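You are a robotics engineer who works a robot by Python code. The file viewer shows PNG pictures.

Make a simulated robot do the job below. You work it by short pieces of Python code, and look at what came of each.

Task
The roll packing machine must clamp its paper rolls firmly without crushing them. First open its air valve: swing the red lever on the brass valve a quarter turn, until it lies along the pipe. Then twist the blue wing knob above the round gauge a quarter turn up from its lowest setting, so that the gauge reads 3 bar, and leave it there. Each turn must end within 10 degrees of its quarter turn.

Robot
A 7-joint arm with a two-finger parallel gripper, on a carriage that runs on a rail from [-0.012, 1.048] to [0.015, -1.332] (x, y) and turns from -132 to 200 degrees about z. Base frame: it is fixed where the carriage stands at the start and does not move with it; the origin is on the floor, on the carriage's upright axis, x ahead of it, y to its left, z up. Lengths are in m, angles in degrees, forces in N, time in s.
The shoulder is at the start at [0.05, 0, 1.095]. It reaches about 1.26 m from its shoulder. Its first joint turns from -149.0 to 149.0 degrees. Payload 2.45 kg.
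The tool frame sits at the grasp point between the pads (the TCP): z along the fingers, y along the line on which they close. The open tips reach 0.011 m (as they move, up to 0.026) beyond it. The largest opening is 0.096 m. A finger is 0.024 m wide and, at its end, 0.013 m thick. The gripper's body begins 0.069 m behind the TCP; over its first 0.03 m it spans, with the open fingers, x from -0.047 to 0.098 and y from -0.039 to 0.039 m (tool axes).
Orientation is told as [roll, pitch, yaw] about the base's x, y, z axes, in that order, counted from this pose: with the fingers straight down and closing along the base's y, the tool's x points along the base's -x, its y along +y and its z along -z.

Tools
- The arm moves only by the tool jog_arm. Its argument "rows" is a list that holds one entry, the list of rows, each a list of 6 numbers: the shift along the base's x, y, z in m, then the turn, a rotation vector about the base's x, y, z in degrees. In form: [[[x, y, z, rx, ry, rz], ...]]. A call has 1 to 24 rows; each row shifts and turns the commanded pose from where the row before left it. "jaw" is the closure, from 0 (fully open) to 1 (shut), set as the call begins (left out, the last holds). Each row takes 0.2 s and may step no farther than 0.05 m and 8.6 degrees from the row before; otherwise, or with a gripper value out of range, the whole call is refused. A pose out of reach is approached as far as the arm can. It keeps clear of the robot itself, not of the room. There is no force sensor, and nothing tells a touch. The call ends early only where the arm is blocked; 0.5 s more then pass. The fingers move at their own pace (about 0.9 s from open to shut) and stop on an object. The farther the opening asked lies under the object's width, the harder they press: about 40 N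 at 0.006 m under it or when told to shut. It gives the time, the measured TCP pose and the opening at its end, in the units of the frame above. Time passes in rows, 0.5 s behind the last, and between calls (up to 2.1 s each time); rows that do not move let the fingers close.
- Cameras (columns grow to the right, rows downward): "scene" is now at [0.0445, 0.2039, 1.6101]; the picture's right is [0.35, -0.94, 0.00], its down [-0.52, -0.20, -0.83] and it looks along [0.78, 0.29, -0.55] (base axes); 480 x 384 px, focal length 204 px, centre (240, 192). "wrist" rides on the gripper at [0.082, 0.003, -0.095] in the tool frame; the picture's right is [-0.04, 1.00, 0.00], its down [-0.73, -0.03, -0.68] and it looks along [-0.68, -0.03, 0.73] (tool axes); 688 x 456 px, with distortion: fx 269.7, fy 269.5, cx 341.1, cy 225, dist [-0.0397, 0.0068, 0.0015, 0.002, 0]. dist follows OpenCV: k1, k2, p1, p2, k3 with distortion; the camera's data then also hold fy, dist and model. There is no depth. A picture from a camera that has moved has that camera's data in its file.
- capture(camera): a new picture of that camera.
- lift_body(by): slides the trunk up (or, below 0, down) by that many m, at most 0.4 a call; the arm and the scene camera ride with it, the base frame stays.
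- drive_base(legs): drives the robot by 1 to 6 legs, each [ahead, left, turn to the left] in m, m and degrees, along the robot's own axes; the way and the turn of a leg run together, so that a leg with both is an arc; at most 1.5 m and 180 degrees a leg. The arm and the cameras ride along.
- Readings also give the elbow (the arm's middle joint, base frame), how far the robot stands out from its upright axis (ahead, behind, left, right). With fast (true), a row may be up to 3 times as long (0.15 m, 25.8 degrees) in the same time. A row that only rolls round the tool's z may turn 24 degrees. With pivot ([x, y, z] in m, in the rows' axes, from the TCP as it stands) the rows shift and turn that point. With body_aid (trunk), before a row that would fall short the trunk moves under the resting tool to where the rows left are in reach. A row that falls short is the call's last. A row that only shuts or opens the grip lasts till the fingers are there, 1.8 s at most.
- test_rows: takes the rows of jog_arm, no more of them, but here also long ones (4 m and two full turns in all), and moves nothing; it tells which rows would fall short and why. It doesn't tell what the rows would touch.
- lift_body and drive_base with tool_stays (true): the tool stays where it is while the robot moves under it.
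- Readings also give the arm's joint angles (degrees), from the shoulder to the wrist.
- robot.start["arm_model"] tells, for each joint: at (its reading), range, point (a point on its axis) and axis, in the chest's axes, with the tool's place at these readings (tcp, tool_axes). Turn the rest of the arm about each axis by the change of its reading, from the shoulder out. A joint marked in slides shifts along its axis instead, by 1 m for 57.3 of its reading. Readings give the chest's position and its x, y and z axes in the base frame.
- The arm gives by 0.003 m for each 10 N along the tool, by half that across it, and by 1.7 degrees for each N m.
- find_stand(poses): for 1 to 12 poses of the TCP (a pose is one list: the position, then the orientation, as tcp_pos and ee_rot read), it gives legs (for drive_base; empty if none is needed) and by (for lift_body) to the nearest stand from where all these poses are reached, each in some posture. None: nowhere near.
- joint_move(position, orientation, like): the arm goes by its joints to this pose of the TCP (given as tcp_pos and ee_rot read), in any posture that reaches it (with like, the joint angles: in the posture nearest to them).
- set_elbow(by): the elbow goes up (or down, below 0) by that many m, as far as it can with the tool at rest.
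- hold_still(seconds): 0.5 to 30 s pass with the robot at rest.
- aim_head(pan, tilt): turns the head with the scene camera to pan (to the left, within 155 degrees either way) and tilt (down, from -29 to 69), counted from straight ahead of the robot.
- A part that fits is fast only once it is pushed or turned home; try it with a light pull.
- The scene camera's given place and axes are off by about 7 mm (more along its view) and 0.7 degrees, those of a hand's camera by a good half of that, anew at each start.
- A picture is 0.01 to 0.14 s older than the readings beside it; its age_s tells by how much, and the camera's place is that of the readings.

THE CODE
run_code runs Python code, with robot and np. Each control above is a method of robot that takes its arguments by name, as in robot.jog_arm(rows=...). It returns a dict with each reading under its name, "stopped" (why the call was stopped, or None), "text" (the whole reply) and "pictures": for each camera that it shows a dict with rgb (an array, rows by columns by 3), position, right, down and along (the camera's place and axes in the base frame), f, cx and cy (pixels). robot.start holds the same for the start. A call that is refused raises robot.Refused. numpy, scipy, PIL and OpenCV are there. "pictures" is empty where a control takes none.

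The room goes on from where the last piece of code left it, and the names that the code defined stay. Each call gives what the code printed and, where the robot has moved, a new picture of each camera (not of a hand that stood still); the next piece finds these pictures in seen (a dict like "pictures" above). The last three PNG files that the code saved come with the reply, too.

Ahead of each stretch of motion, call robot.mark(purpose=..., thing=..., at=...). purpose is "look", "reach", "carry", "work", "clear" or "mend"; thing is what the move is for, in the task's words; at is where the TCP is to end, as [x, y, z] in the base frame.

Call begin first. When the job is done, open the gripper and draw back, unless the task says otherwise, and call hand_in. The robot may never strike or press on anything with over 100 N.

Request:
begin()

```text
The code runs in /workdir/runs/start0.
clock: 0.0
tcp_pos: [0.5197, 0.7516, 1.0999]
ee_rot: [0.0, 0.0, 0.1]
grip_width: 0.0959
joint angles: [-58.0, 104.0, 12.4, 13.6, 0.0, -104.0, 58.0]
elbow: [0.4672, 0.6688, 1.2913]
trunk travel left (down, up): [-0.6, 0.11]
robot x, y, heading: [-0.0008, 0.0026, -0.0]
stands out: [0.57, 0.219, 1.259, 1.543]
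chest position: [-0.0001, -0.0006, 1.0949]
chest axes: [[1.0, 0.0, 0.0], [0.0, 1.0, 0.0], [0.0, 0.0, 1.0]]
head pan, tilt: [20.7, 33.5]
at 0 s; pictures: scene, wrist
```

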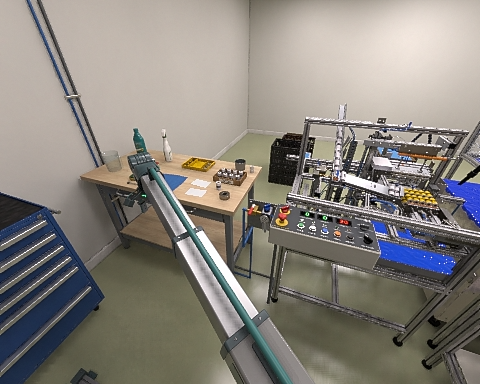

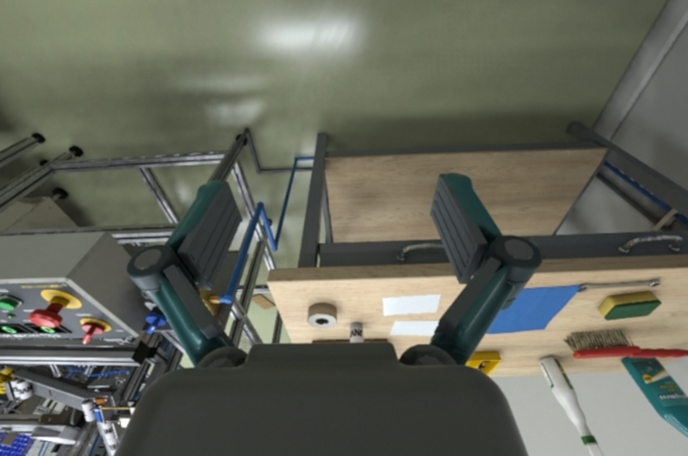

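```python
import json, cv2
from PIL import Image
s=robot.start
for k,v in s.items():
    if k=='pictures': continue
    print(k, v)
for c,p in s['pictures'].items():
    print(c,{k:v for k,v in p.items() if k!='rgb'})
def crop(p,box,sc,name):
    im=Image.fromarray(p['rgb']).crop(box)
    im=im.resize((int(im.width*sc),int(im.height*sc)),Image.BICUBIC); im.save(name)
crop(s['pictures']['scene'],(220,180,320,260),10,'a.png')
crop(s['pictures']['wrist'],(100,220,300,380),5,'b.png')
```

```text
stopped None
text clock: 0.0
tcp_pos: [0.5197, 0.7516, 1.0999]
ee_rot: [0.0, 0.0, 0.1]
grip_width: 0.0959
joint angles: [-58.0, 104.0, 12.4, 13.6, 0.0, -104.0, 58.0]
elbow: [0.4672, 0.6688, 1.2913]
trunk travel left (down, up): [-0.6, 0.11]
robot x, y, heading: [-0.0008, 0.0026, -0.0]
stands out: [0.57, 0.219, 1.259, 1.543]
chest position: [-0.0001, -0.0006, 1.0949]
chest axes: [[1.0, 0.0, 0.0], [0.0, 1.0, 0.0], [0.0, 0.0, 1.0]]
head pan, tilt: [20.7, 33.5]
clock 0.0
tcp_pos [0.5197, 0.7516, 1.0999]
ee_rot [0.0, 0.0, 0.1]
grip_width 0.0959
joint angles [-58.0, 104.0, 12.4, 13.6, 0.0, -104.0, 58.0]
elbow [0.4672, 0.6688, 1.2913]
trunk travel left (down, up) [-0.6, 0.11]
robot x, y, heading [-0.0008, 0.0026, -0.0]
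stands out [0.57, 0.219, 1.259, 1.543]
chest position [-0.0001, -0.0006, 1.0949]
chest axes [[1.0, 0.0, 0.0], [0.0, 1.0, 0.0], [0.0, 0.0, 1.0]]
head pan, tilt [20.7, 33.5]
arm_model {'at': [-58.04, 104.05, 12.41, 13.56, 0.0, -104.05, 58.04], 'range': [[-147.0, 147.0], [38.0, 138.0], [0.0, 17.0], [0.0, 17.0], [-164.0, 164.0], [-115.0, 115.0], [-172.0, 172.0]], 'point': [[0.05, 0.0, -0.13], [0.05, 0.0, 0.0], [0.3358, 0.4581, 0.1351], [0.4676, 0.6693, 0.1974], [0.4676, 0.6693, 0.1974], [0.5189, 0.7516, 0.2217], [0.5189, 0.7516, 0.1567]], 'axis': [[0.0, 0.0, -1.0], [0.8484, -0.5294, 0.0], [0.5135, 0.823, 0.2428], [0.5135, 0.823, 0.2428], [0.5135, 0.823, 0.2428], [0.8484, -0.5294, 0.0], [0.0001, 0.0, -1.0]], 'slides': [False, False, True, True, False, False, False], 'tcp': [0.519, 0.7516, 0.0051], 'tool_axes': [[-1.0, 0.0001, -0.0001], [0.0001, 1.0, 0.0], [0.0001, 0.0, -1.0]]}
scene {'position': array([0.0445, 0.2039, 1.6101]), 'right': array([ 0.3535, -0.9354,  0.    ]), 'down': array([-0.516 , -0.195 , -0.8341]), 'along': array([ 0.7802,  0.2949, -0.5517]), 'f': 203.6, 'cx': 240.0, 'cy': 192.0, 'age_s': 0.083}
wrist {'position': array([0.4367, 0.7562, 1.1958]), 'right': array([3.990e-02, 9.992e-01, 8.000e-04]), 'down': array([ 0.7327, -0.0298,  0.6798]), 'along': array([ 0.6793, -0.0265, -0.7333]), 'f': 269.7, 'cx': 341.1, 'cy': 225.0, 'fy': 269.5, 'dist': array([-0.0397,  0.0068,  0.0015,  0.002 ,  0.    ]), 'model': 'radial', 'age_s': 0.089}
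at 0 s; pictures: a.png, b.png
```

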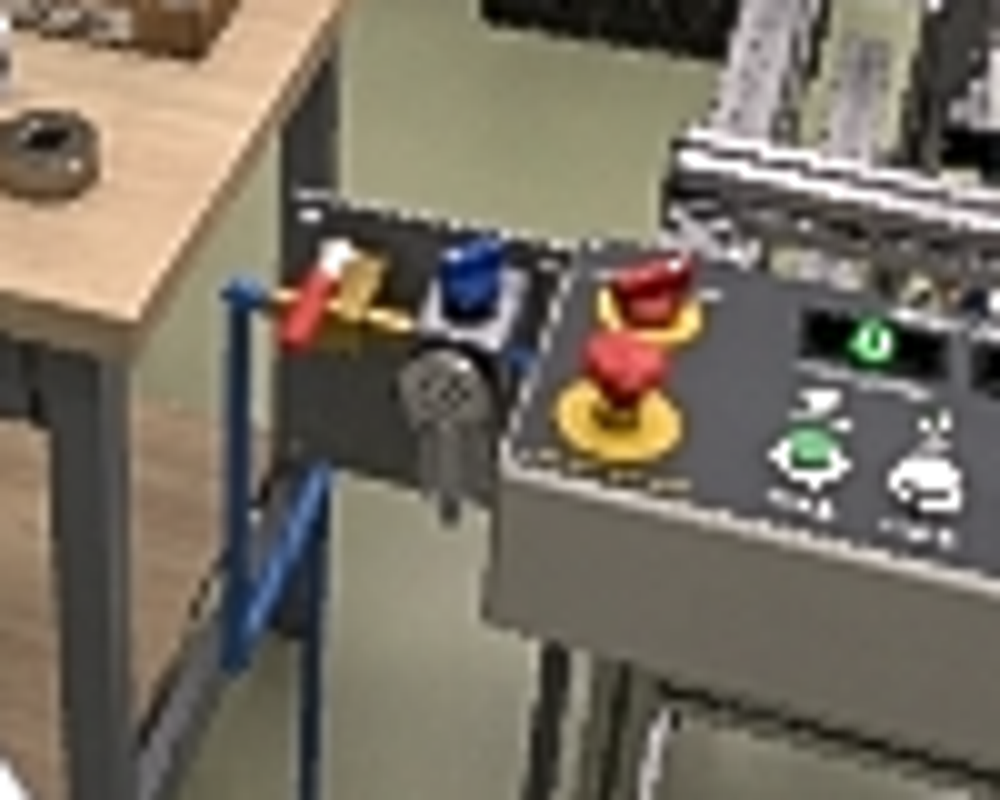

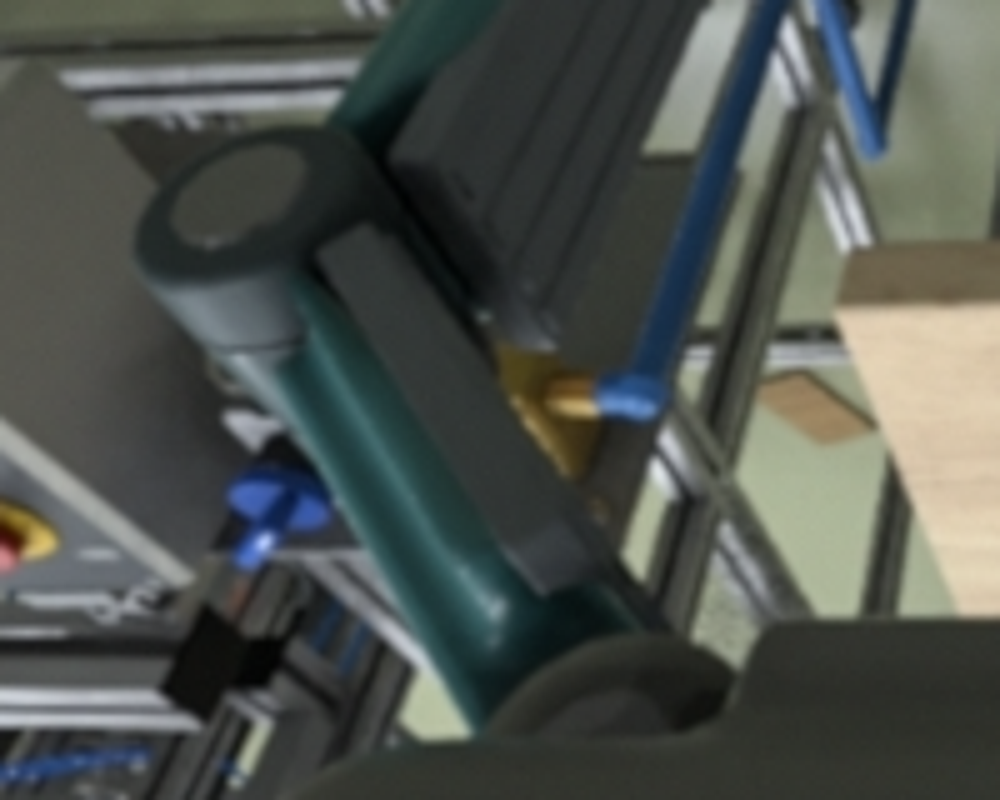

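```python
from scipy.spatial.transform import Rotation as Rot
def ray(p,u,v):
    if 'dist' in p:
        K=np.array([[p['f'],0,p['cx']],[0,p['fy'],p['cy']],[0,0,1.]])
        x,y=cv2.undistortPoints(np.array([[[u,v]]],float),K,np.array(p['dist'],float))[0,0]
    else:
        x=(u-p['cx'])/p['f']; y=(v-p['cy'])/p['f']
    d=np.array(p['along'])+x*np.array(p['right'])+y*np.array(p['down'])
    return np.array(p['position']),d/np.linalg.norm(d)
def tri(obs):
    A=np.zeros((3,3));b=np.zeros(3);rs=[]
    for p,u,v in obs:
        o,d=ray(p,u,v);M=np.eye(3)-np.outer(d,d);A+=M;b+=M@o;rs.append((o,M))
    X=np.linalg.solve(A,b)
    return X,[float(np.linalg.norm(M@(X-o))) for o,M in rs]
def proj(p,X):
    X=np.atleast_2d(X)-np.array(p['position'])
    c=np.stack([X@np.array(p['right']),X@np.array(p['down']),X@np.array(p['along'])],1)
    if 'dist' in p:
        K=np.array([[p['f'],0,p['cx']],[0,p['fy'],p['cy']],[0,0,1.]])
        return cv2.projectPoints(c,np.zeros(3),np.zeros(3),K,np.array(p['dist'],float))[0][:,0]
    return np.stack([p['cx']+p['f']*c[:,0]/c[:,2],p['cy']+p['f']*c[:,1]/c[:,2]],1)
def onz(p,u,v,z):
    o,d=ray(p,u,v);return o+d*(z-o[2])/d[2]
S0=s['pictures']['scene'];W0=s['pictures']['wrist']
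print('knob',tri([(S0,267.2,207.5),(W0,154.5,323)]))
print('elbow',tri([(S0,244,209.3),(W0,226,299.5)]))
print('elbow low',tri([(S0,243.5,246.5),(W0,260,205)]))
print('estop',tri([(S0,282.5,216),(W0,46,318)]))
print('main switch',tri([(S0,285,208.5),(W0,91,331)]))
print('table corner',tri([(S0,233.7,212),(W0,267,281)]))
crop(S0,(120,90,480,384),3,'a.png')
crop(W0,(0,100,344,456),3,'b.png')
```

```text
knob (array([0.90451717, 0.373645  , 0.94583471]), [0.005669271776048196, 0.0056692717760483445])
elbow (array([0.90154289, 0.50352784, 0.89844106]), [0.004830292017872229, 0.004830292017872247])
elbow low (array([0.90690528, 0.50390308, 0.58613879]), [0.0046189591242176255, 0.004618959124217421])
estop (array([0.79707167, 0.27684619, 0.99641389]), [0.00240004912357804, 0.002400049123578053])
main switch (array([0.88219832, 0.27837005, 0.97694435]), [0.0017908609591578046, 0.001790860959157688])
table corner (array([0.91780743, 0.57381906, 0.84477112]), [0.0036108755427960815, 0.0036108755427960086])
at 0 s; pictures: a.png, b.png
```

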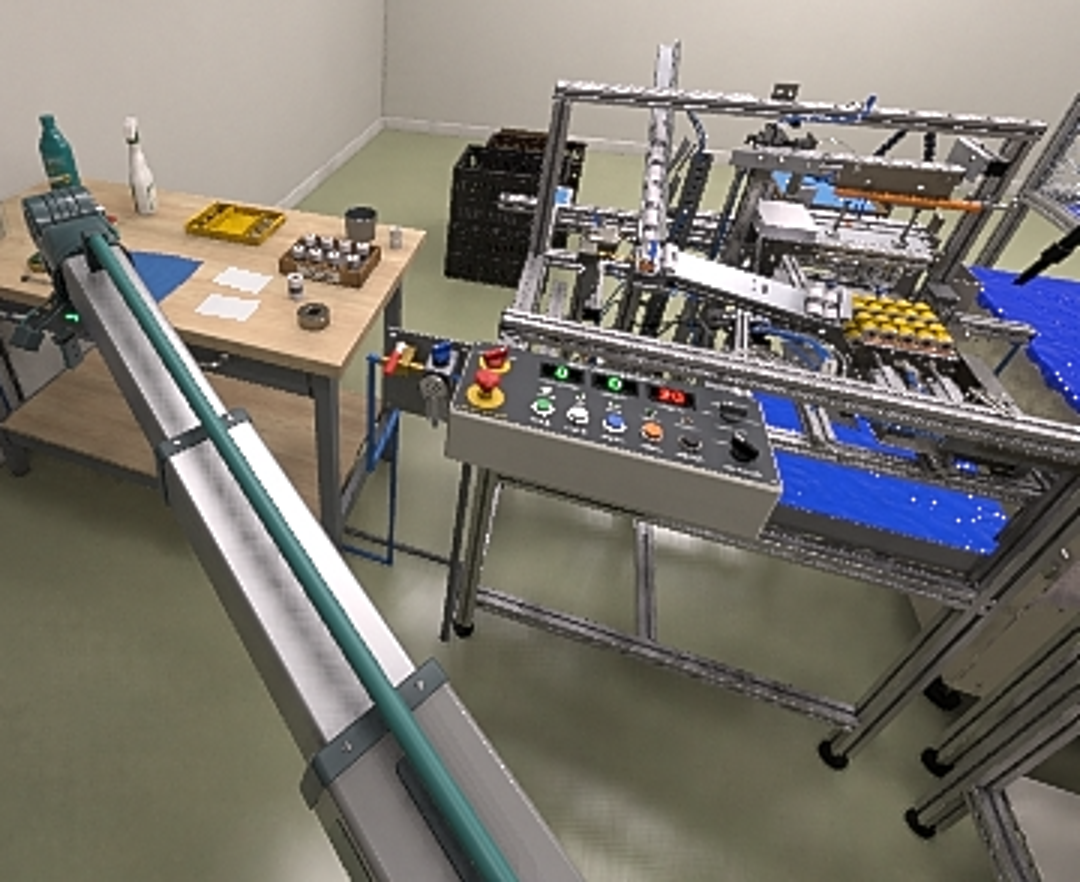

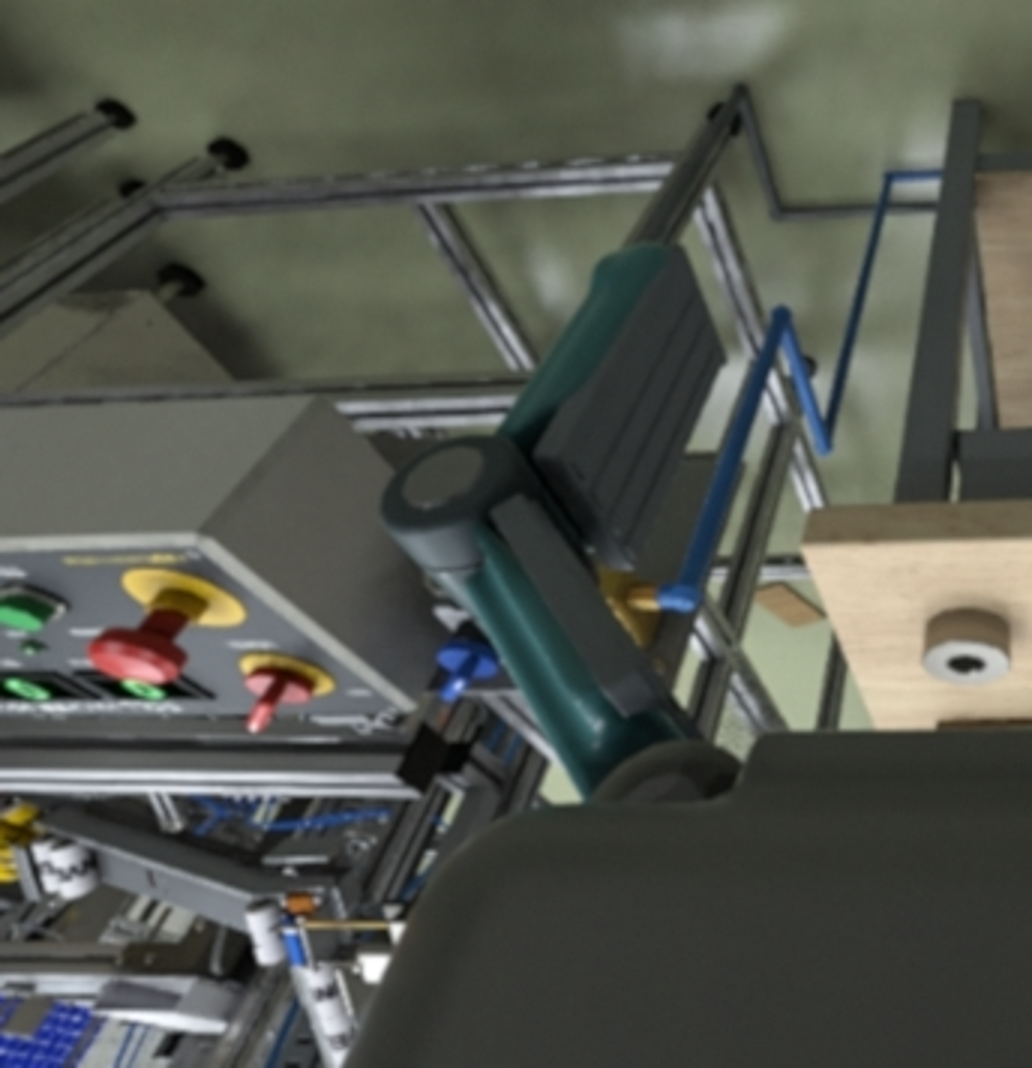

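```python
for z in (0.92,0.93,0.94,0.95):
    print(z,onz(S0,253.7,205.5,z),onz(S0,249.7,214,z))
def ease(n):
    t=np.linspace(0,1,n+1)
    # trapezoid-like smooth profile
    v=np.minimum(1,np.minimum(np.arange(n)+0.6,n-np.arange(n)-0.4)/2.5)
    return v/v.sum()
def line_rows(dp,rv=(0,0,0),vmax=0.04,wmax=7.5,nmin=3):
    dp=np.array(dp,float);rv=np.array(rv,float)
    n=nmin
    while True:
        w=ease(n)
        if w.max()*np.linalg.norm(dp)<=vmax and w.max()*np.linalg.norm(rv)<=wmax: break
        n+=1
    return [list(map(float,np.r_[dp*k,rv*k])) for k in w]
cur=np.array(s['tcp_pos'])
rows=line_rows(np.array([0.78,0.48,1.05])-cur)
print(len(rows))
print(robot.test_rows(rows=[rows])['text'])
print(robot.test_rows(rows=[[list(np.array([0.85,0.45,0.935])-cur)+[0,0,0],[0.05,0.05,0,0,0,-90],[0,-0.13,0,0,0,90],[0,0,0,0,0,-90]]])['text'])
print(robot.test_rows(rows=[[list(np.array([0.85,0.45,0.935])-cur)+[0,0,0],[0.05,-0.05,0,0,0,90]]])['text'])
```

```text
0.92 [0.91964746 0.45291132 0.92      ] [0.84153656 0.4504073  0.92      ]
0.93 [0.906966   0.44930298 0.93      ] [0.82998698 0.44683525 0.93      ]
0.94 [0.89428454 0.44569464 0.94      ] [0.8184374 0.4432632 0.94     ]
0.95 [0.88160308 0.44208631 0.95      ] [0.80688782 0.43969115 0.95      ]
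12
every row is in reach
every row is in reach
every row is in reach
at 0 s; pictures: scene, wrist
```

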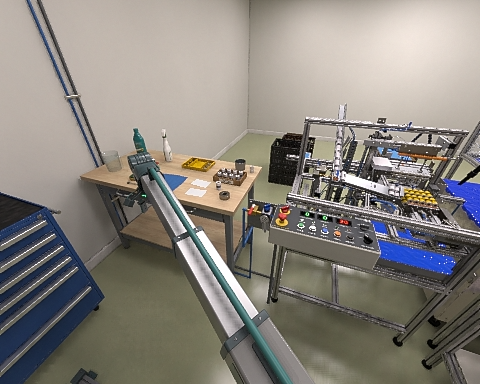

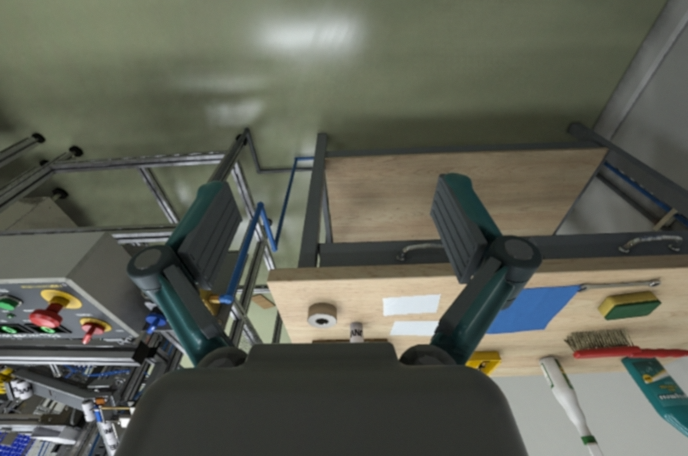

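```python
robot.mark(purpose="reach",thing="red lever on the brass valve",at=[0.78,0.455,1.03])
rows=line_rows(np.array([0.78,0.455,1.03])-cur)
r=robot.jog_arm(rows=[rows])
print(r['text'])
W1=robot.capture(camera='wrist')['pictures']['wrist']
S1=robot.capture(camera='scene')['pictures']['scene']
def cropr(p,box,sc,name,rot=180):
    im=Image.fromarray(p['rgb']).crop(box)
    im=im.resize((int(im.width*sc),int(im.height*sc)),Image.BICUBIC).rotate(rot); im.save(name)
crop(W1,(210,130,450,330),4.5,'a.png')
```

```text
clock: 3.1
tcp_pos: [0.7791, 0.4559, 1.0317]
ee_rot: [0.1, 0.1, 0.1]
grip_width: 0.0959
joint angles: [-32.0, 100.1, 11.3, 12.4, 0.1, -100.1, 32.0]
elbow: [0.6958, 0.406, 1.2285]
joints allow a turn about the tool's z of: [140.0, -200.0]
trunk travel left (down, up): [-0.6, 0.11]
robot x, y, heading: [-0.0008, 0.0026, -0.0]
stands out: [0.83, 0.219, 1.259, 1.543]
chest position: [-0.0001, -0.0006, 1.0949]
chest axes: [[1.0, 0.0, 0.0], [0.0, 1.0, 0.0], [0.0, 0.0, 1.0]]
head pan, tilt: [20.7, 33.5]
at 3 s; pictures: scene, wrist, a.png
```

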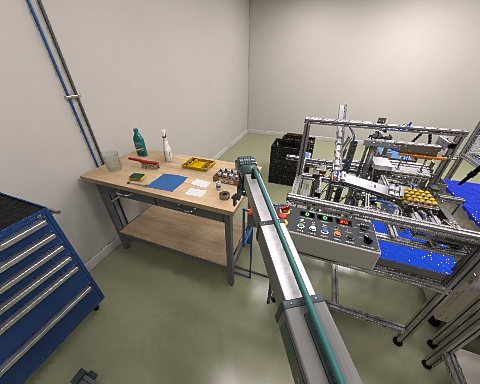

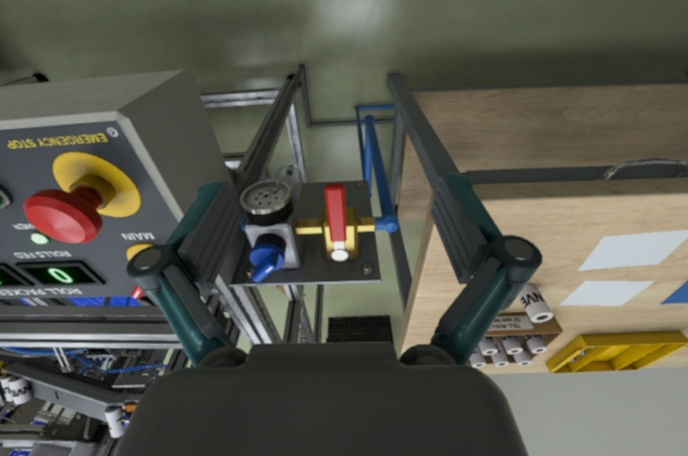

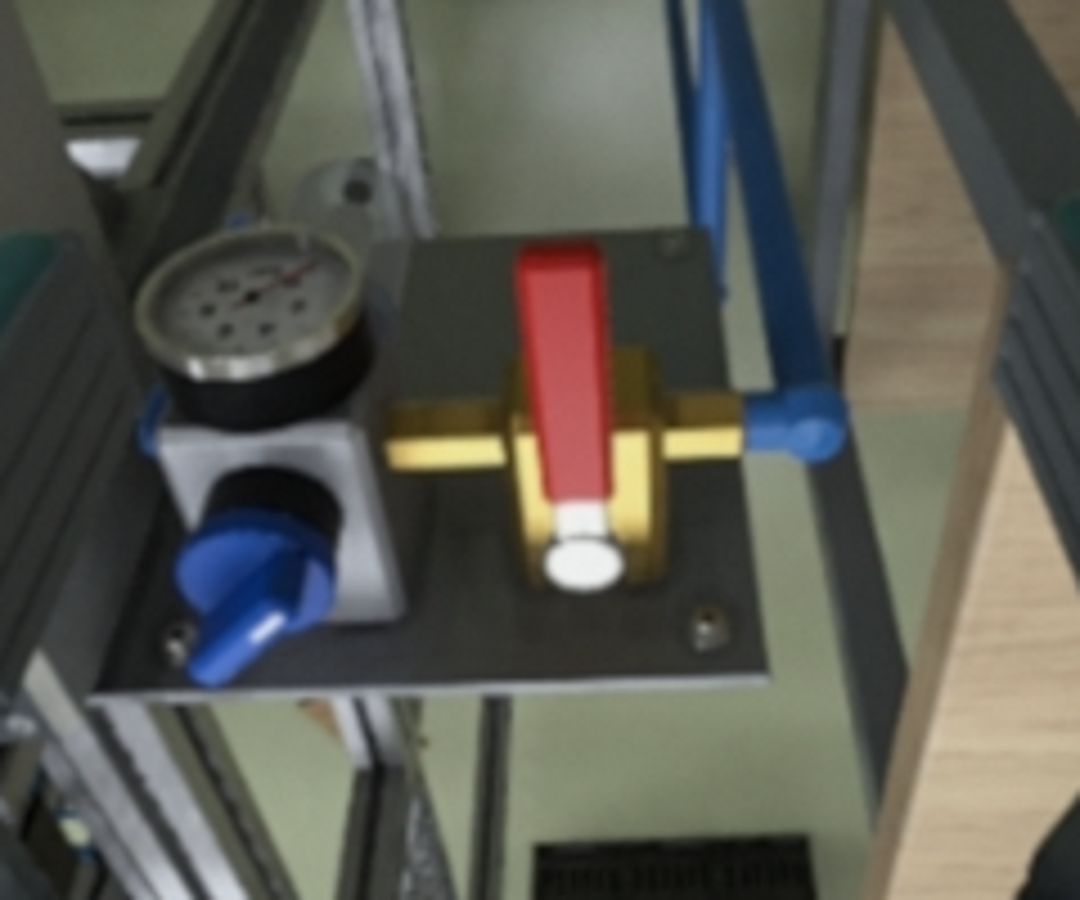

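```python
def c2p(box,sc):
    return lambda x,y:(box[0]+(x+0.5)/sc-0.5,box[1]+(y+0.5)/sc-0.5)
a0=c2p((220,180),10); b0=c2p((100,220),5); a1=c2p((210,130),4.5)
print('elbow W0W1',tri([(W0,*b0(640,398)),(W1,*a1(815,425))]))
print('elbow all',tri([(W0,*b0(640,398)),(W1,*a1(815,425)),(S0,*a0(243,294))]))
print('knob disc',tri([(W0,*b0(280,497)),(W1,*a1(255,575))]))
print('hub S0 W1',tri([(S0,*a0(337,256)),(W1,*a1(584,565))]))
print('tip S0 W1',tri([(S0,*a0(296,338)),(W1,*a1(560,255))]))
print('estop',tri([(W0,45.5,320),(W1,62,218)]))
for z in (0.92,0.93,0.94,0.95):
    print(z,onz(W1,*a1(584,565),z),onz(W1,*a1(560,262),z),onz(W1,*a1(255,575),z))
def multi(cam,n=6):
    ps=[robot.capture(camera=cam)['pictures'][cam] for i in range(n)]
    p=dict(ps[-1]); p['rgb']=np.mean([q['rgb'].astype(float) for q in ps],0).round().astype(np.uint8)
    return p
W1=multi('wrist')
cropr(W1,(230,170,310,290),9,'a.png')
cropr(W1,(290,170,410,290),8,'b.png')
```

```text
elbow W0W1 (array([0.90339799, 0.5083753 , 0.90263155]), [0.0003871423417809994, 0.0003871423417812873])
elbow all (array([0.90496421, 0.50684183, 0.89809338]), [0.0026754448047992953, 0.0032847327798473775, 0.005374774267337904])
knob disc (array([0.90765458, 0.37372425, 0.94279096]), [0.0008304977251536998, 0.0008304977251535439])
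hub S0 W1 (array([0.91018064, 0.45119615, 0.93505453]), [0.0047009801294457905, 0.004700980129445683])
tip S0 W1 (array([0.82795581, 0.4494818 , 0.9350062 ]), [0.0002054071280210392, 0.0002054071280211112])
estop (array([0.79685839, 0.28040898, 1.00264452]), [0.0007262546449738062, 0.0007262546449736173])
0.92 [0.93465504 0.44934933 0.92      ] [0.83982494 0.44865565 0.92      ] [0.93517041 0.36309688 0.92      ]
0.93 [0.92309638 0.44989954 0.93      ] [0.83286299 0.44923948 0.93      ] [0.92358678 0.367828   0.93      ]
0.94 [0.91153773 0.45044974 0.94      ] [0.82590104 0.4498233  0.94      ] [0.91200314 0.37255913 0.94      ]
0.95 [0.89997907 0.45099994 0.95      ] [0.8189391  0.45040713 0.95      ] [0.90041951 0.37729025 0.95      ]
at 3 s; pictures: a.png, b.png
```

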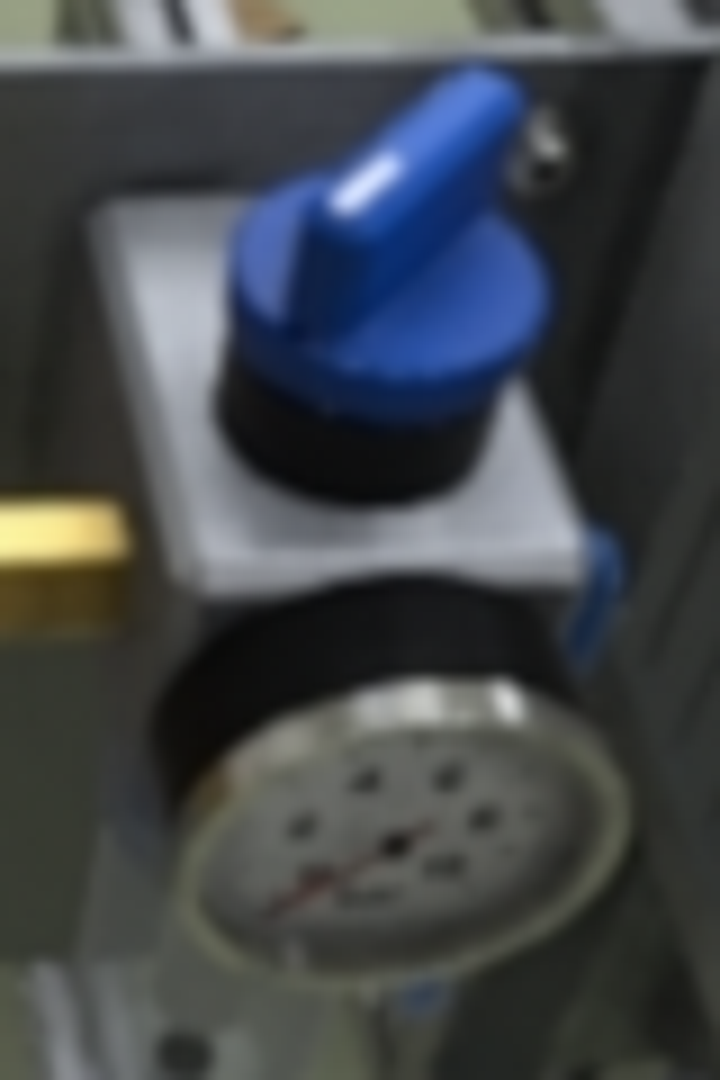

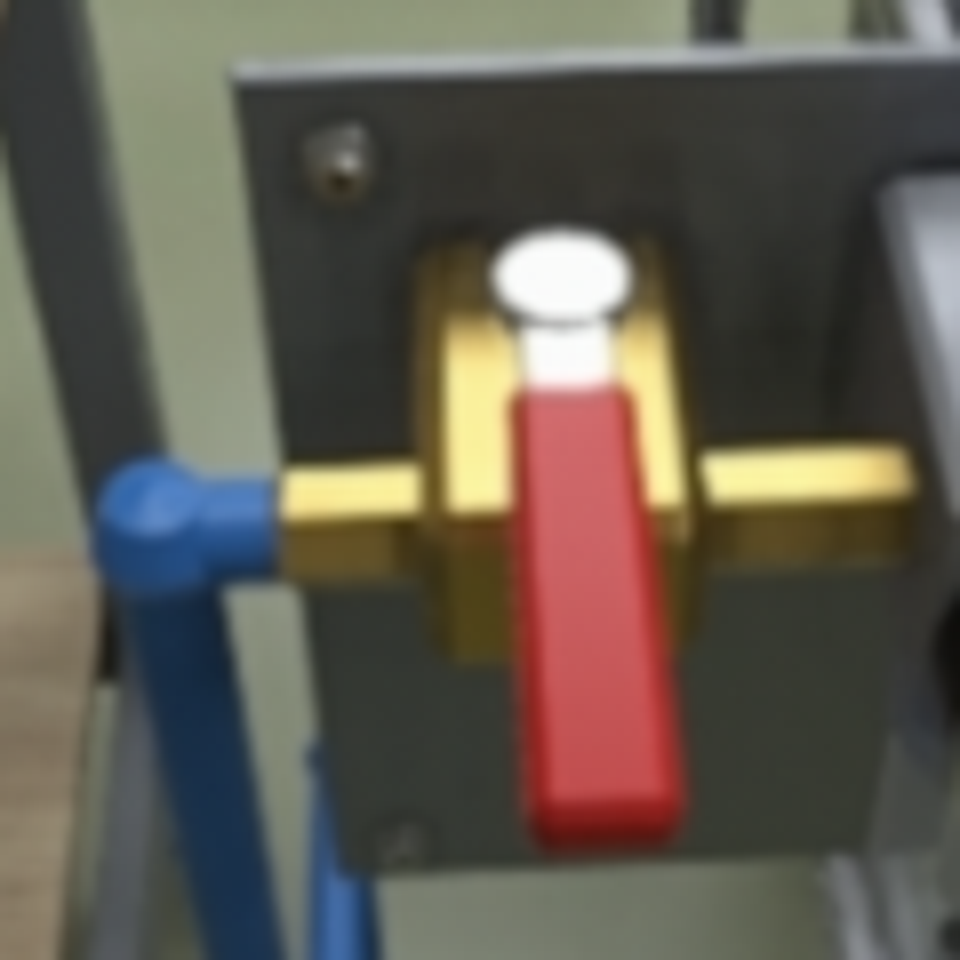

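```python
robot.mark(purpose="reach",thing="red lever on the brass valve",at=[0.85,0.45,0.948])
cmd=np.array([0.78,0.455,1.03])
tgt=np.array([0.85,0.45,1.015])
r=robot.jog_arm(rows=[line_rows(tgt-cmd,nmin=4)],jaw=0.45); cmd=tgt
print(r['text'])
W2=multi('wrist')
crop(W2,(210,110,450,310),4.5,'a.png')
```

```text
clock: 4.4
tcp_pos: [0.8492, 0.4516, 1.0166]
ee_rot: [0.0, 0.1, 0.1]
grip_width: 0.0524
joint angles: [-29.5, 98.5, 12.9, 13.9, 0.1, -98.6, 29.4]
elbow: [0.7623, 0.4037, 1.2167]
joints allow a turn about the tool's z of: [140.0, -200.0]
trunk travel left (down, up): [-0.6, 0.11]
robot x, y, heading: [-0.0008, 0.0026, -0.0]
stands out: [0.9, 0.218, 1.259, 1.543]
chest position: [-0.0001, -0.0006, 1.0949]
chest axes: [[1.0, 0.0, 0.0], [0.0, 1.0, 0.0], [0.0, 0.0, 1.0]]
head pan, tilt: [20.7, 33.5]
at 4 s; pictures: scene, wrist, a.png
```

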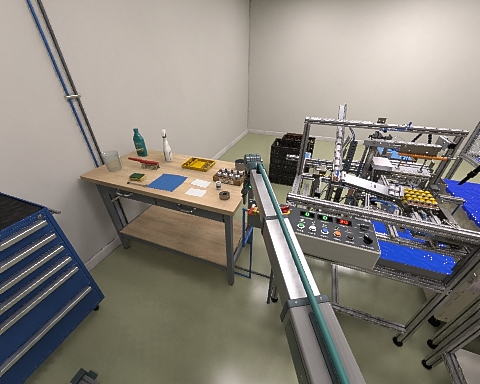

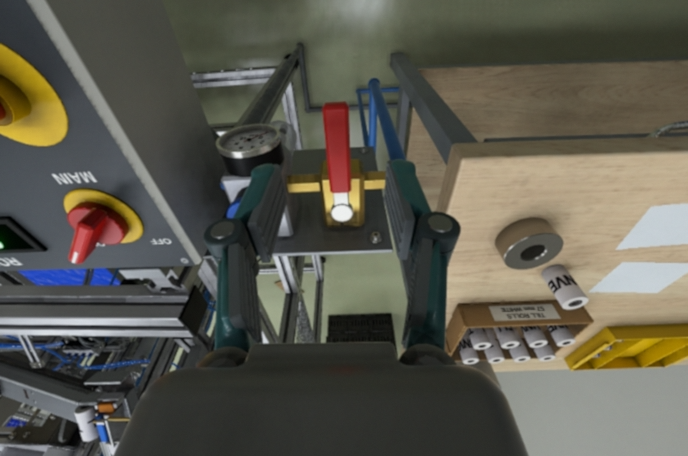

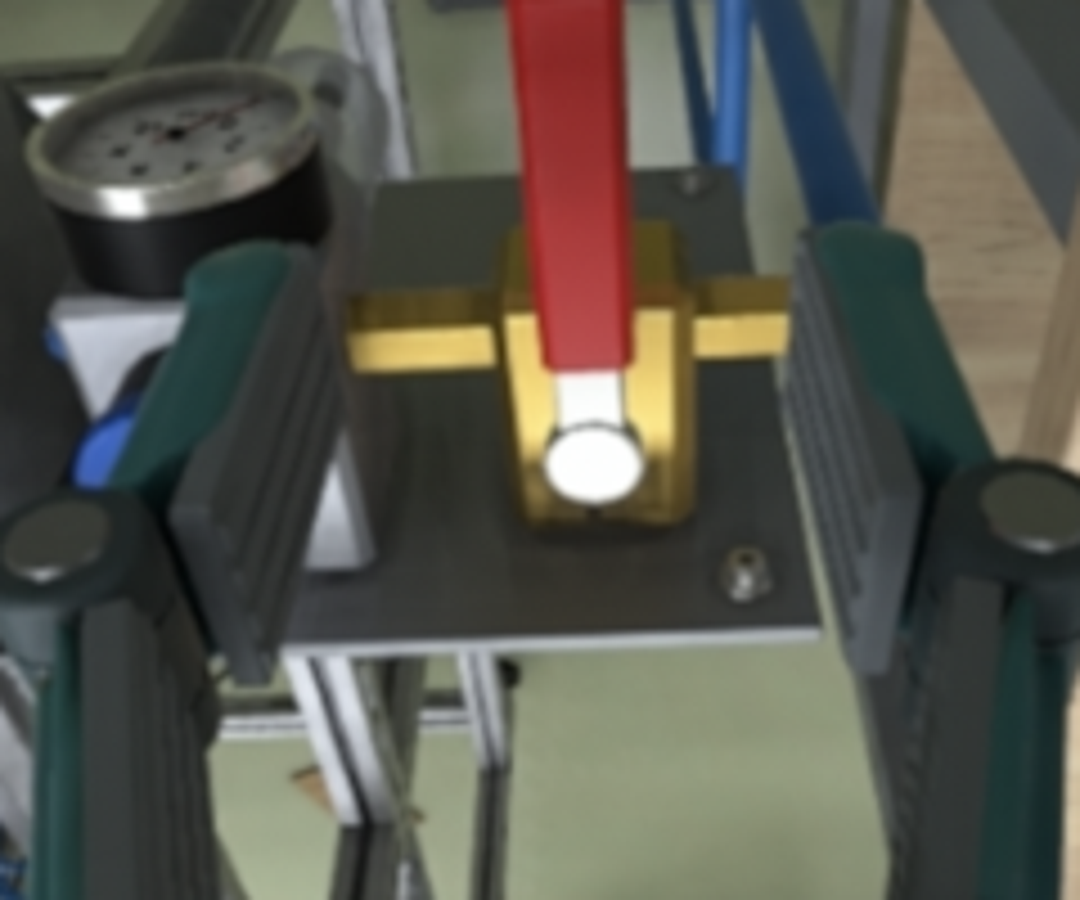

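```python
a2=c2p((210,110),4.5)
def whiteblob(p,u,v,R=12):
    g=p['rgb'].astype(float)
    return g
crop(W2,(310,90,400,260),6,'a.png')
crop(W1,(310,170,400,290),8,'b.png')
print('hub',tri([(W1,*a1(584,565)),(W2,*a2(594,464))]))
print('screw',tri([(W1,*a1(708,628)),(W2,*a2(745,575))]))
print('screw low',tri([(W1,*a1(673,243)),(W2,*a2(691,183))]))
print('plate corner',tri([(W1,*a1(766,678)),(W2,*a2(819,630))]))
print('sleeve end',tri([(W1,*a1(579,501)),(W2,*a2(589,370))]))
print('gauge ctr',tri([(W1,*a1(252,297)),(W2,*a2(177,133))]))
print('nipple in top',tri([(W1,*a1(447,451)),(W2,*a2(423,349))]))
print('body edge',tri([(W1,*a1(650,431)),(W2,*a2(672,308))]))
print('reg corner',tri([(W1,*a1(404,618)),(W2,*a2(372,564))]))
```

```text
hub (array([0.90133256, 0.45110692, 0.94884848]), [0.00017147143108938476, 0.0001714714310894541])
screw (array([0.94714492, 0.48096544, 0.93177058]), [0.00017685836908425595, 0.00017685836908422304])
screw low (array([0.95104794, 0.48108478, 0.75056126]), [8.852988975617597e-05, 8.852988975597664e-05])
plate corner (array([0.94662554, 0.49407911, 0.94813293]), [0.00015211383056107147, 0.0001521138305609769])
sleeve end (array([0.8825798 , 0.4509363 , 0.94713175]), [0.0002256804817927722, 0.00022568048179269102])
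gauge ctr (array([0.8593614 , 0.37643165, 0.90124688]), [0.00036681988415406306, 0.0003668198841539298])
nipple in top (array([0.90466168, 0.41653232, 0.90719995]), [0.00020466464348987498, 0.00020466464348976613])
body edge (array([0.89039777, 0.46657503, 0.91744767]), [0.0002657535453451462, 0.000265753545344956])
reg corner (array([0.94570478, 0.40201163, 0.92694123]), [0.0003531349762889788, 0.000353134976289035])
at 4 s; pictures: a.png, b.png
```

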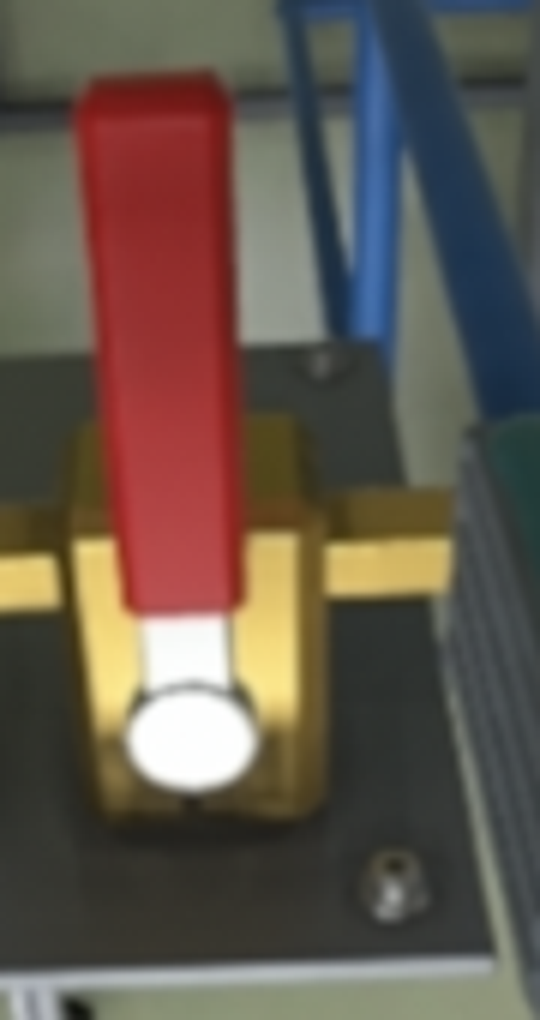

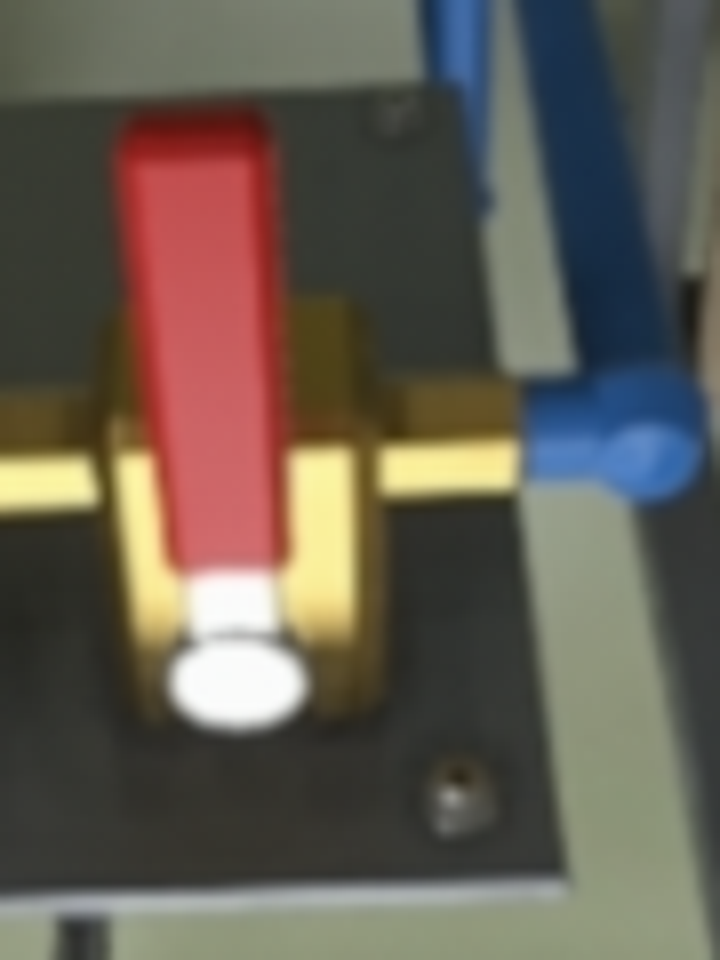

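```python
from scipy.optimize import least_squares
def toolR(ee):
    return Rot.from_euler('xyz',ee,degrees=True).as_matrix()@np.diag([-1.,1,-1])
R2=toolR([0.0,0.1,0.1]); T2=np.array([0.8492,0.4516,1.0166])
print('cam in tool',R2.T@(W2['position']-T2),[R2.T@W2[k] for k in('right','down','along')])
sift=cv2.SIFT_create(contrastThreshold=0.02)
def feats(p):
    g=cv2.cvtColor(p['rgb'],cv2.COLOR_RGB2GRAY); g=cv2.resize(g,None,fx=2,fy=2,interpolation=cv2.INTER_CUBIC)
    k,d=sift.detectAndCompute(g,None)
    return np.array([((q.pt[0]+.5)/2-.5,(q.pt[1]+.5)/2-.5) for q in k]),d
def match(p,q):
    k1,d1=feats(p);k2,d2=feats(q)
    m=cv2.BFMatcher().knnMatch(d1,d2,k=2);out=[]
    for a,b in m:
        if a.distance<0.75*b.distance:
            u=k1[a.queryIdx];v=k2[a.trainIdx]
            if np.linalg.norm(u-v)<1.5: continue
            X,e=tri([(p,*u),(q,*v)])
            dist=np.linalg.norm(X-p['position'])
            if e[0]/dist<0.012 and (X-p['position'])@p['along']>0.1: out.append((u,v))
    return out
M={(0,1):match(W0,W1),(1,2):match(W1,W2),(0,2):match(W0,W2)}
print({k:len(v) for k,v in M.items()})
Ws=[W0,W1,W2]
def res(x):
    Rr=Rot.from_rotvec(np.radians(x)).as_matrix();o=[]
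    for (i,j),ms in M.items():
        b=Ws[j]['position']-Ws[i]['position'];b/=np.linalg.norm(b)
        for u,v in ms:
            d1=Rr@ray(Ws[i],*u)[1];d2=Rr@ray(Ws[j],*v)[1]
            n=np.cross(b,d1);n2=np.cross(b,d2)
            o.append(270*(n@d2)/np.sqrt(n@n+n2@n2))
    return np.array(o)
f=least_squares(res,np.zeros(3),loss='soft_l1',f_scale=0.3)
print(f.x,np.median(abs(res(np.zeros(3)))),np.median(abs(f.fun)),np.sqrt(np.diag(np.linalg.inv(f.jac.T@f.jac)))*0.4)
crop(W2,(190,150,290,290),7,'a.png');crop(W2,(375,145,475,285),7,'b.png')
im=Image.fromarray(W1['rgb']); c=Image.new('RGB',(280,140)); c.paste(im.crop((115,165,255,305)),(0,0)); c.paste(im.crop((415,160,555,300)),(140,0)); c.resize((1400,700),Image.BICUBIC).save('c.png')
```

```text
cam in tool [ 0.08355543  0.00444555 -0.09335431] [array([-0.04054119,  0.99913076, -0.00157076]), array([-0.73336294, -0.03088207, -0.67918099]), array([-0.67863712, -0.02638225,  0.73401667])]
{(0, 1): 44, (1, 2): 147, (0, 2): 37}
[-0.72240336  0.45272819  0.32487464] 0.23108117477564516 0.1368460022539174 [0.14312185 0.12362441 0.06446313]
at 4 s; pictures: a.png, b.png, c.png
```

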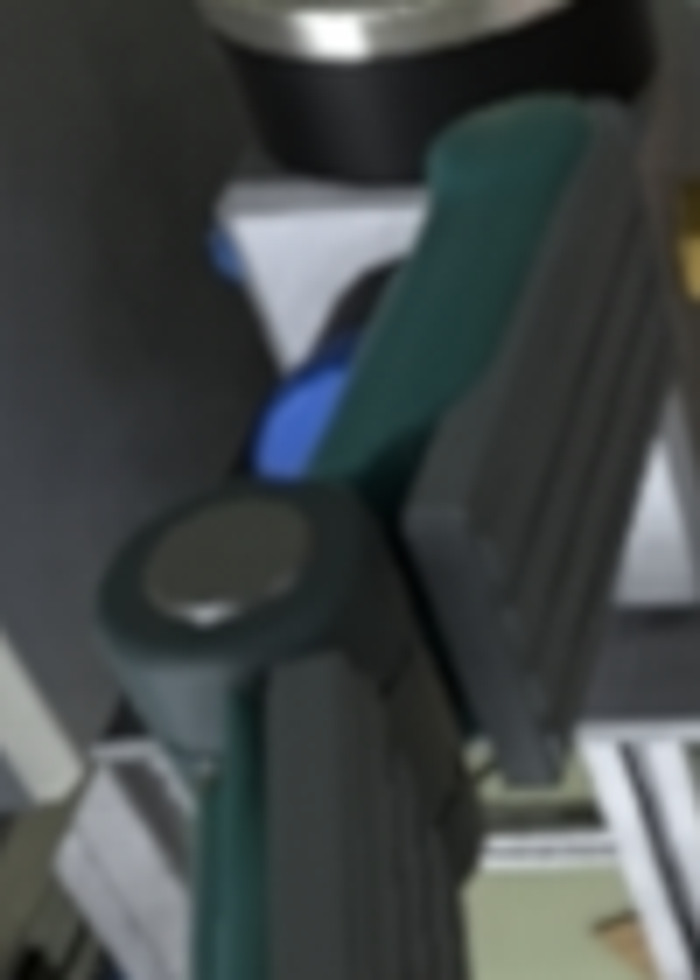

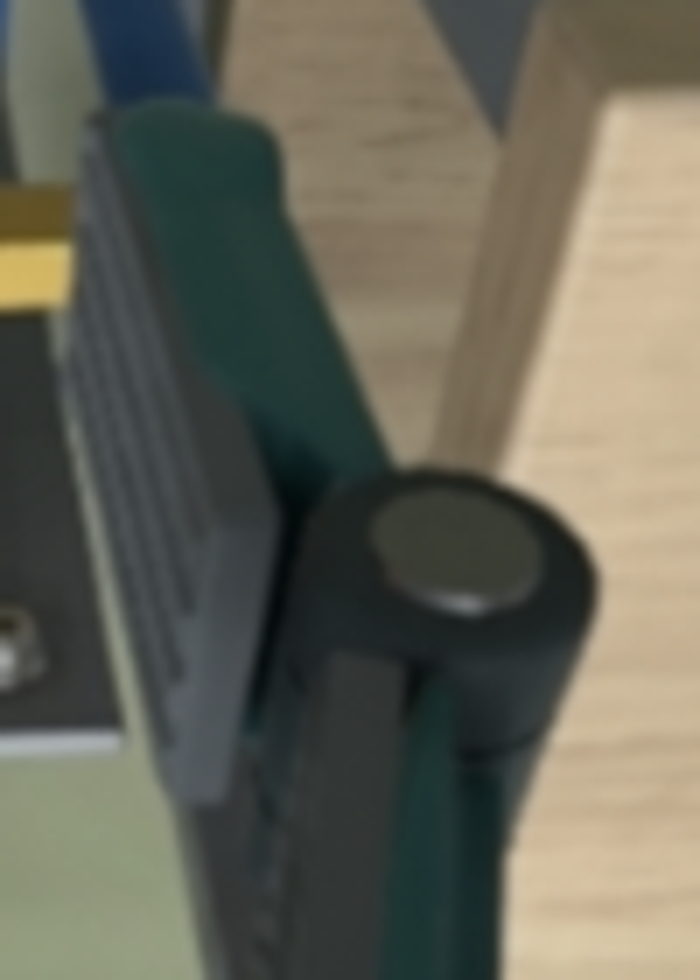

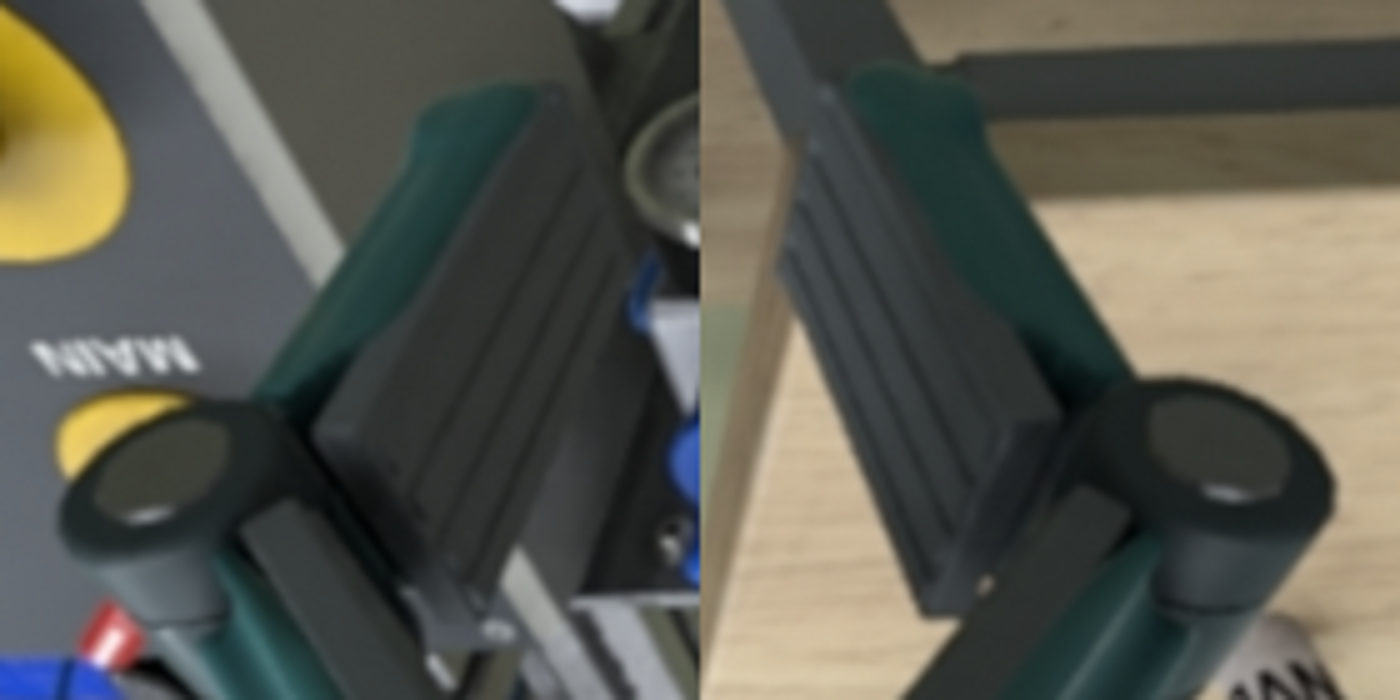

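```python
print(W0['position'],W1['position'],W2['position'])
cap=robot.capture(camera='wrist'); print(cap['text'])
la=c2p((190,150),7);lb=c2p((375,145),7);ca=c2p((115,165),5);cb=c2p((415,160),5)
pairs=[('W2 up near',W2,la(465,512),lb(222,520),0.0524),('W2 up far',W2,la(562,782),lb(170,800),0.0524),('W2 tip near',W2,la(630,105),lb(92,115),0.0524),
('W1 up near',W1,ca(355,432),cb(315,425),0.0959),('W1 up far',W1,ca(478,645),cb(222,612),0.0959),('W1 tip near',W1,ca(562,90),cb(122,88),0.0959),('W1 tip far',W1,ca(645,268),cb(77,262),0.0959)]
for rot in (np.zeros(3),f.x):
  Rr=Rot.from_rotvec(np.radians(rot)).as_matrix()
  for n,p,L,Rt,w in pairs:
    d1=Rr@ray(p,*L)[1];d2=Rr@ray(p,*Rt)[1]
    A=np.stack([-d1,d2],1);t=np.linalg.lstsq(A,np.array([0,w,0]),rcond=None)[0]
    print(n,np.round((t[0]*d1+t[1]*d2)/2,4),np.round(A@t-np.array([0,w,0]),4))
  print()
```

```text
[0.4367 0.7562 1.1958] [0.6962 0.4607 1.1263] [0.7658 0.4559 1.1101]
taken
W2 up near [ 0.0621 -0.006  -0.0698] [ 0.0002 -0.      0.0002]
W2 up far [ 0.0842 -0.0061 -0.0706] [ 0.0002 -0.      0.0003]
W2 tip near [ 0.0657 -0.0062 -0.1159] [ 0.0002 -0.      0.0001]
W1 up near [ 0.0646 -0.0066 -0.0591] [ 0.0004 -0.      0.0004]
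W1 up far [ 0.0873 -0.0066 -0.059 ] [-0.0012 -0.0001 -0.0018]
W1 tip near [ 0.0669 -0.0068 -0.1026] [ 0.0009 -0.      0.0006]
W1 tip far [ 0.0897 -0.0063 -0.1047] [-0.0001 -0.     -0.0001]

W2 up near [ 0.0616 -0.0066 -0.0702] [-0.0003 -0.     -0.0003]
W2 up far [ 0.0837 -0.0066 -0.0711] [-0.0002 -0.     -0.0003]
W2 tip near [ 0.0648 -0.0073 -0.1163] [-0.0003 -0.     -0.0002]
W1 up near [ 0.0641 -0.0071 -0.0595] [-0.0005 -0.     -0.0005]
W1 up far [ 0.0868 -0.0069 -0.0595] [-0.002  -0.0001 -0.0029]
W1 tip near [ 0.0661 -0.0079 -0.103 ] [-0.0001 -0.     -0.    ]
W1 tip far [ 0.0889 -0.0072 -0.1052] [-0.001  -0.     -0.0009]
at 4 s; pictures: none, as the robot has not moved
```

```python
def corr(p,Rtool=None,rot=0.6*f.x,off=(0.003,0.0023,-0.0005)):
    # corrections are stated for the yaw-0 hand; carried along with the hand's turn
    Q=np.eye(3) if Rtool is None else Rtool
    Rr=Q@Rot.from_rotvec(np.radians(rot)).as_matrix()@Q.T
    q=dict(p)
    for k in('right','down','along'): q[k]=Rr@np.array(p[k])
    q['position']=np.array(p['position'])+Q@np.array(off)
    return q
C0,C1,C2=corr(W0),corr(W1),corr(W2)
d2=c2p((310,90),6);d1=c2p((310,170),8)
print('hub',tri([(C1,*d1(238,683)),(C2,*d2(192,737))]))
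print('sleeve end',tri([(C1,*d1(230,571)),(C2,*d2(184,614))]))
print('tip top',tri([(C1,*d1(194,152)),(C2,*d2(155,112))]))
print('tip bottom',tri([(C1,*d1(194,108)),(C2,*d2(155,72))]))
print('elbow',tri([(C0,*b0(640,398)),(C1,*a1(815,425))]))
print('knob disc',tri([(C0,*b0(280,497)),(C1,*a1(255,575))]))
print('plate corner',tri([(C1,*d1(568,882)),(C2,*d2(493,958))]))
print('nipple L',tri([(C1,*d1(380,470)),(C2,*d2(326,570))]))
print('gauge ctr',tri([(C1,*a1(252,297)),(C2,*a2(177,133))]))
for a,b in (((78,130),(232,125)),((123,600),(245,598))):
    print(onz(C2,*d2(*a),0.944),onz(C2,*d2(*b),0.944))
print('plate edge',onz(C1,*a1(92,694),0.947),onz(C1,*a1(766,678),0.947))
crop(W0,(135,300,175,345),20,'a.png');crop(W1,(240,230,295,290),16,'b.png')
```

```text
hub (array([0.90444508, 0.45260847, 0.94633955]), [0.00014948890020616078, 0.00014948890020615523])
sleeve end (array([0.8859598 , 0.45231594, 0.9446412 ]), [6.699938158443088e-05, 6.699938158440211e-05])
tip top (array([0.82464925, 0.45152115, 0.9449558 ]), [0.00022590970356726537, 0.0002259097035672354])
tip bottom (array([0.82211202, 0.4515465 , 0.94079045]), [0.00022447622945754377, 0.0002244762294574916])
elbow (array([0.9053155 , 0.50987228, 0.901478  ]), [0.00023191756775808176, 0.00023191756775804717])
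knob disc (array([0.90972661, 0.37594542, 0.94294953]), [0.00023219028938076697, 0.0002321902893806806])
plate corner (array([0.95300163, 0.49708557, 0.94231865]), [0.00012284244297258303, 0.00012284244297267808])
nipple L (array([0.90507219, 0.47212818, 0.90728049]), [0.00038468076060707427, 0.000384680760607084])
gauge ctr (array([0.86198726, 0.37727027, 0.90009718]), [0.0002602570214970193, 0.00026025702149693906])
[0.82648842 0.44387263 0.944     ] [0.82654323 0.45937563 0.944     ]
[0.88406219 0.44488111 0.944     ] [0.88424169 0.45999248 0.944     ]
plate edge [0.95016929 0.32543313 0.947     ] [0.94744553 0.49558084 0.947     ]
at 4 s; pictures: a.png, b.png
```

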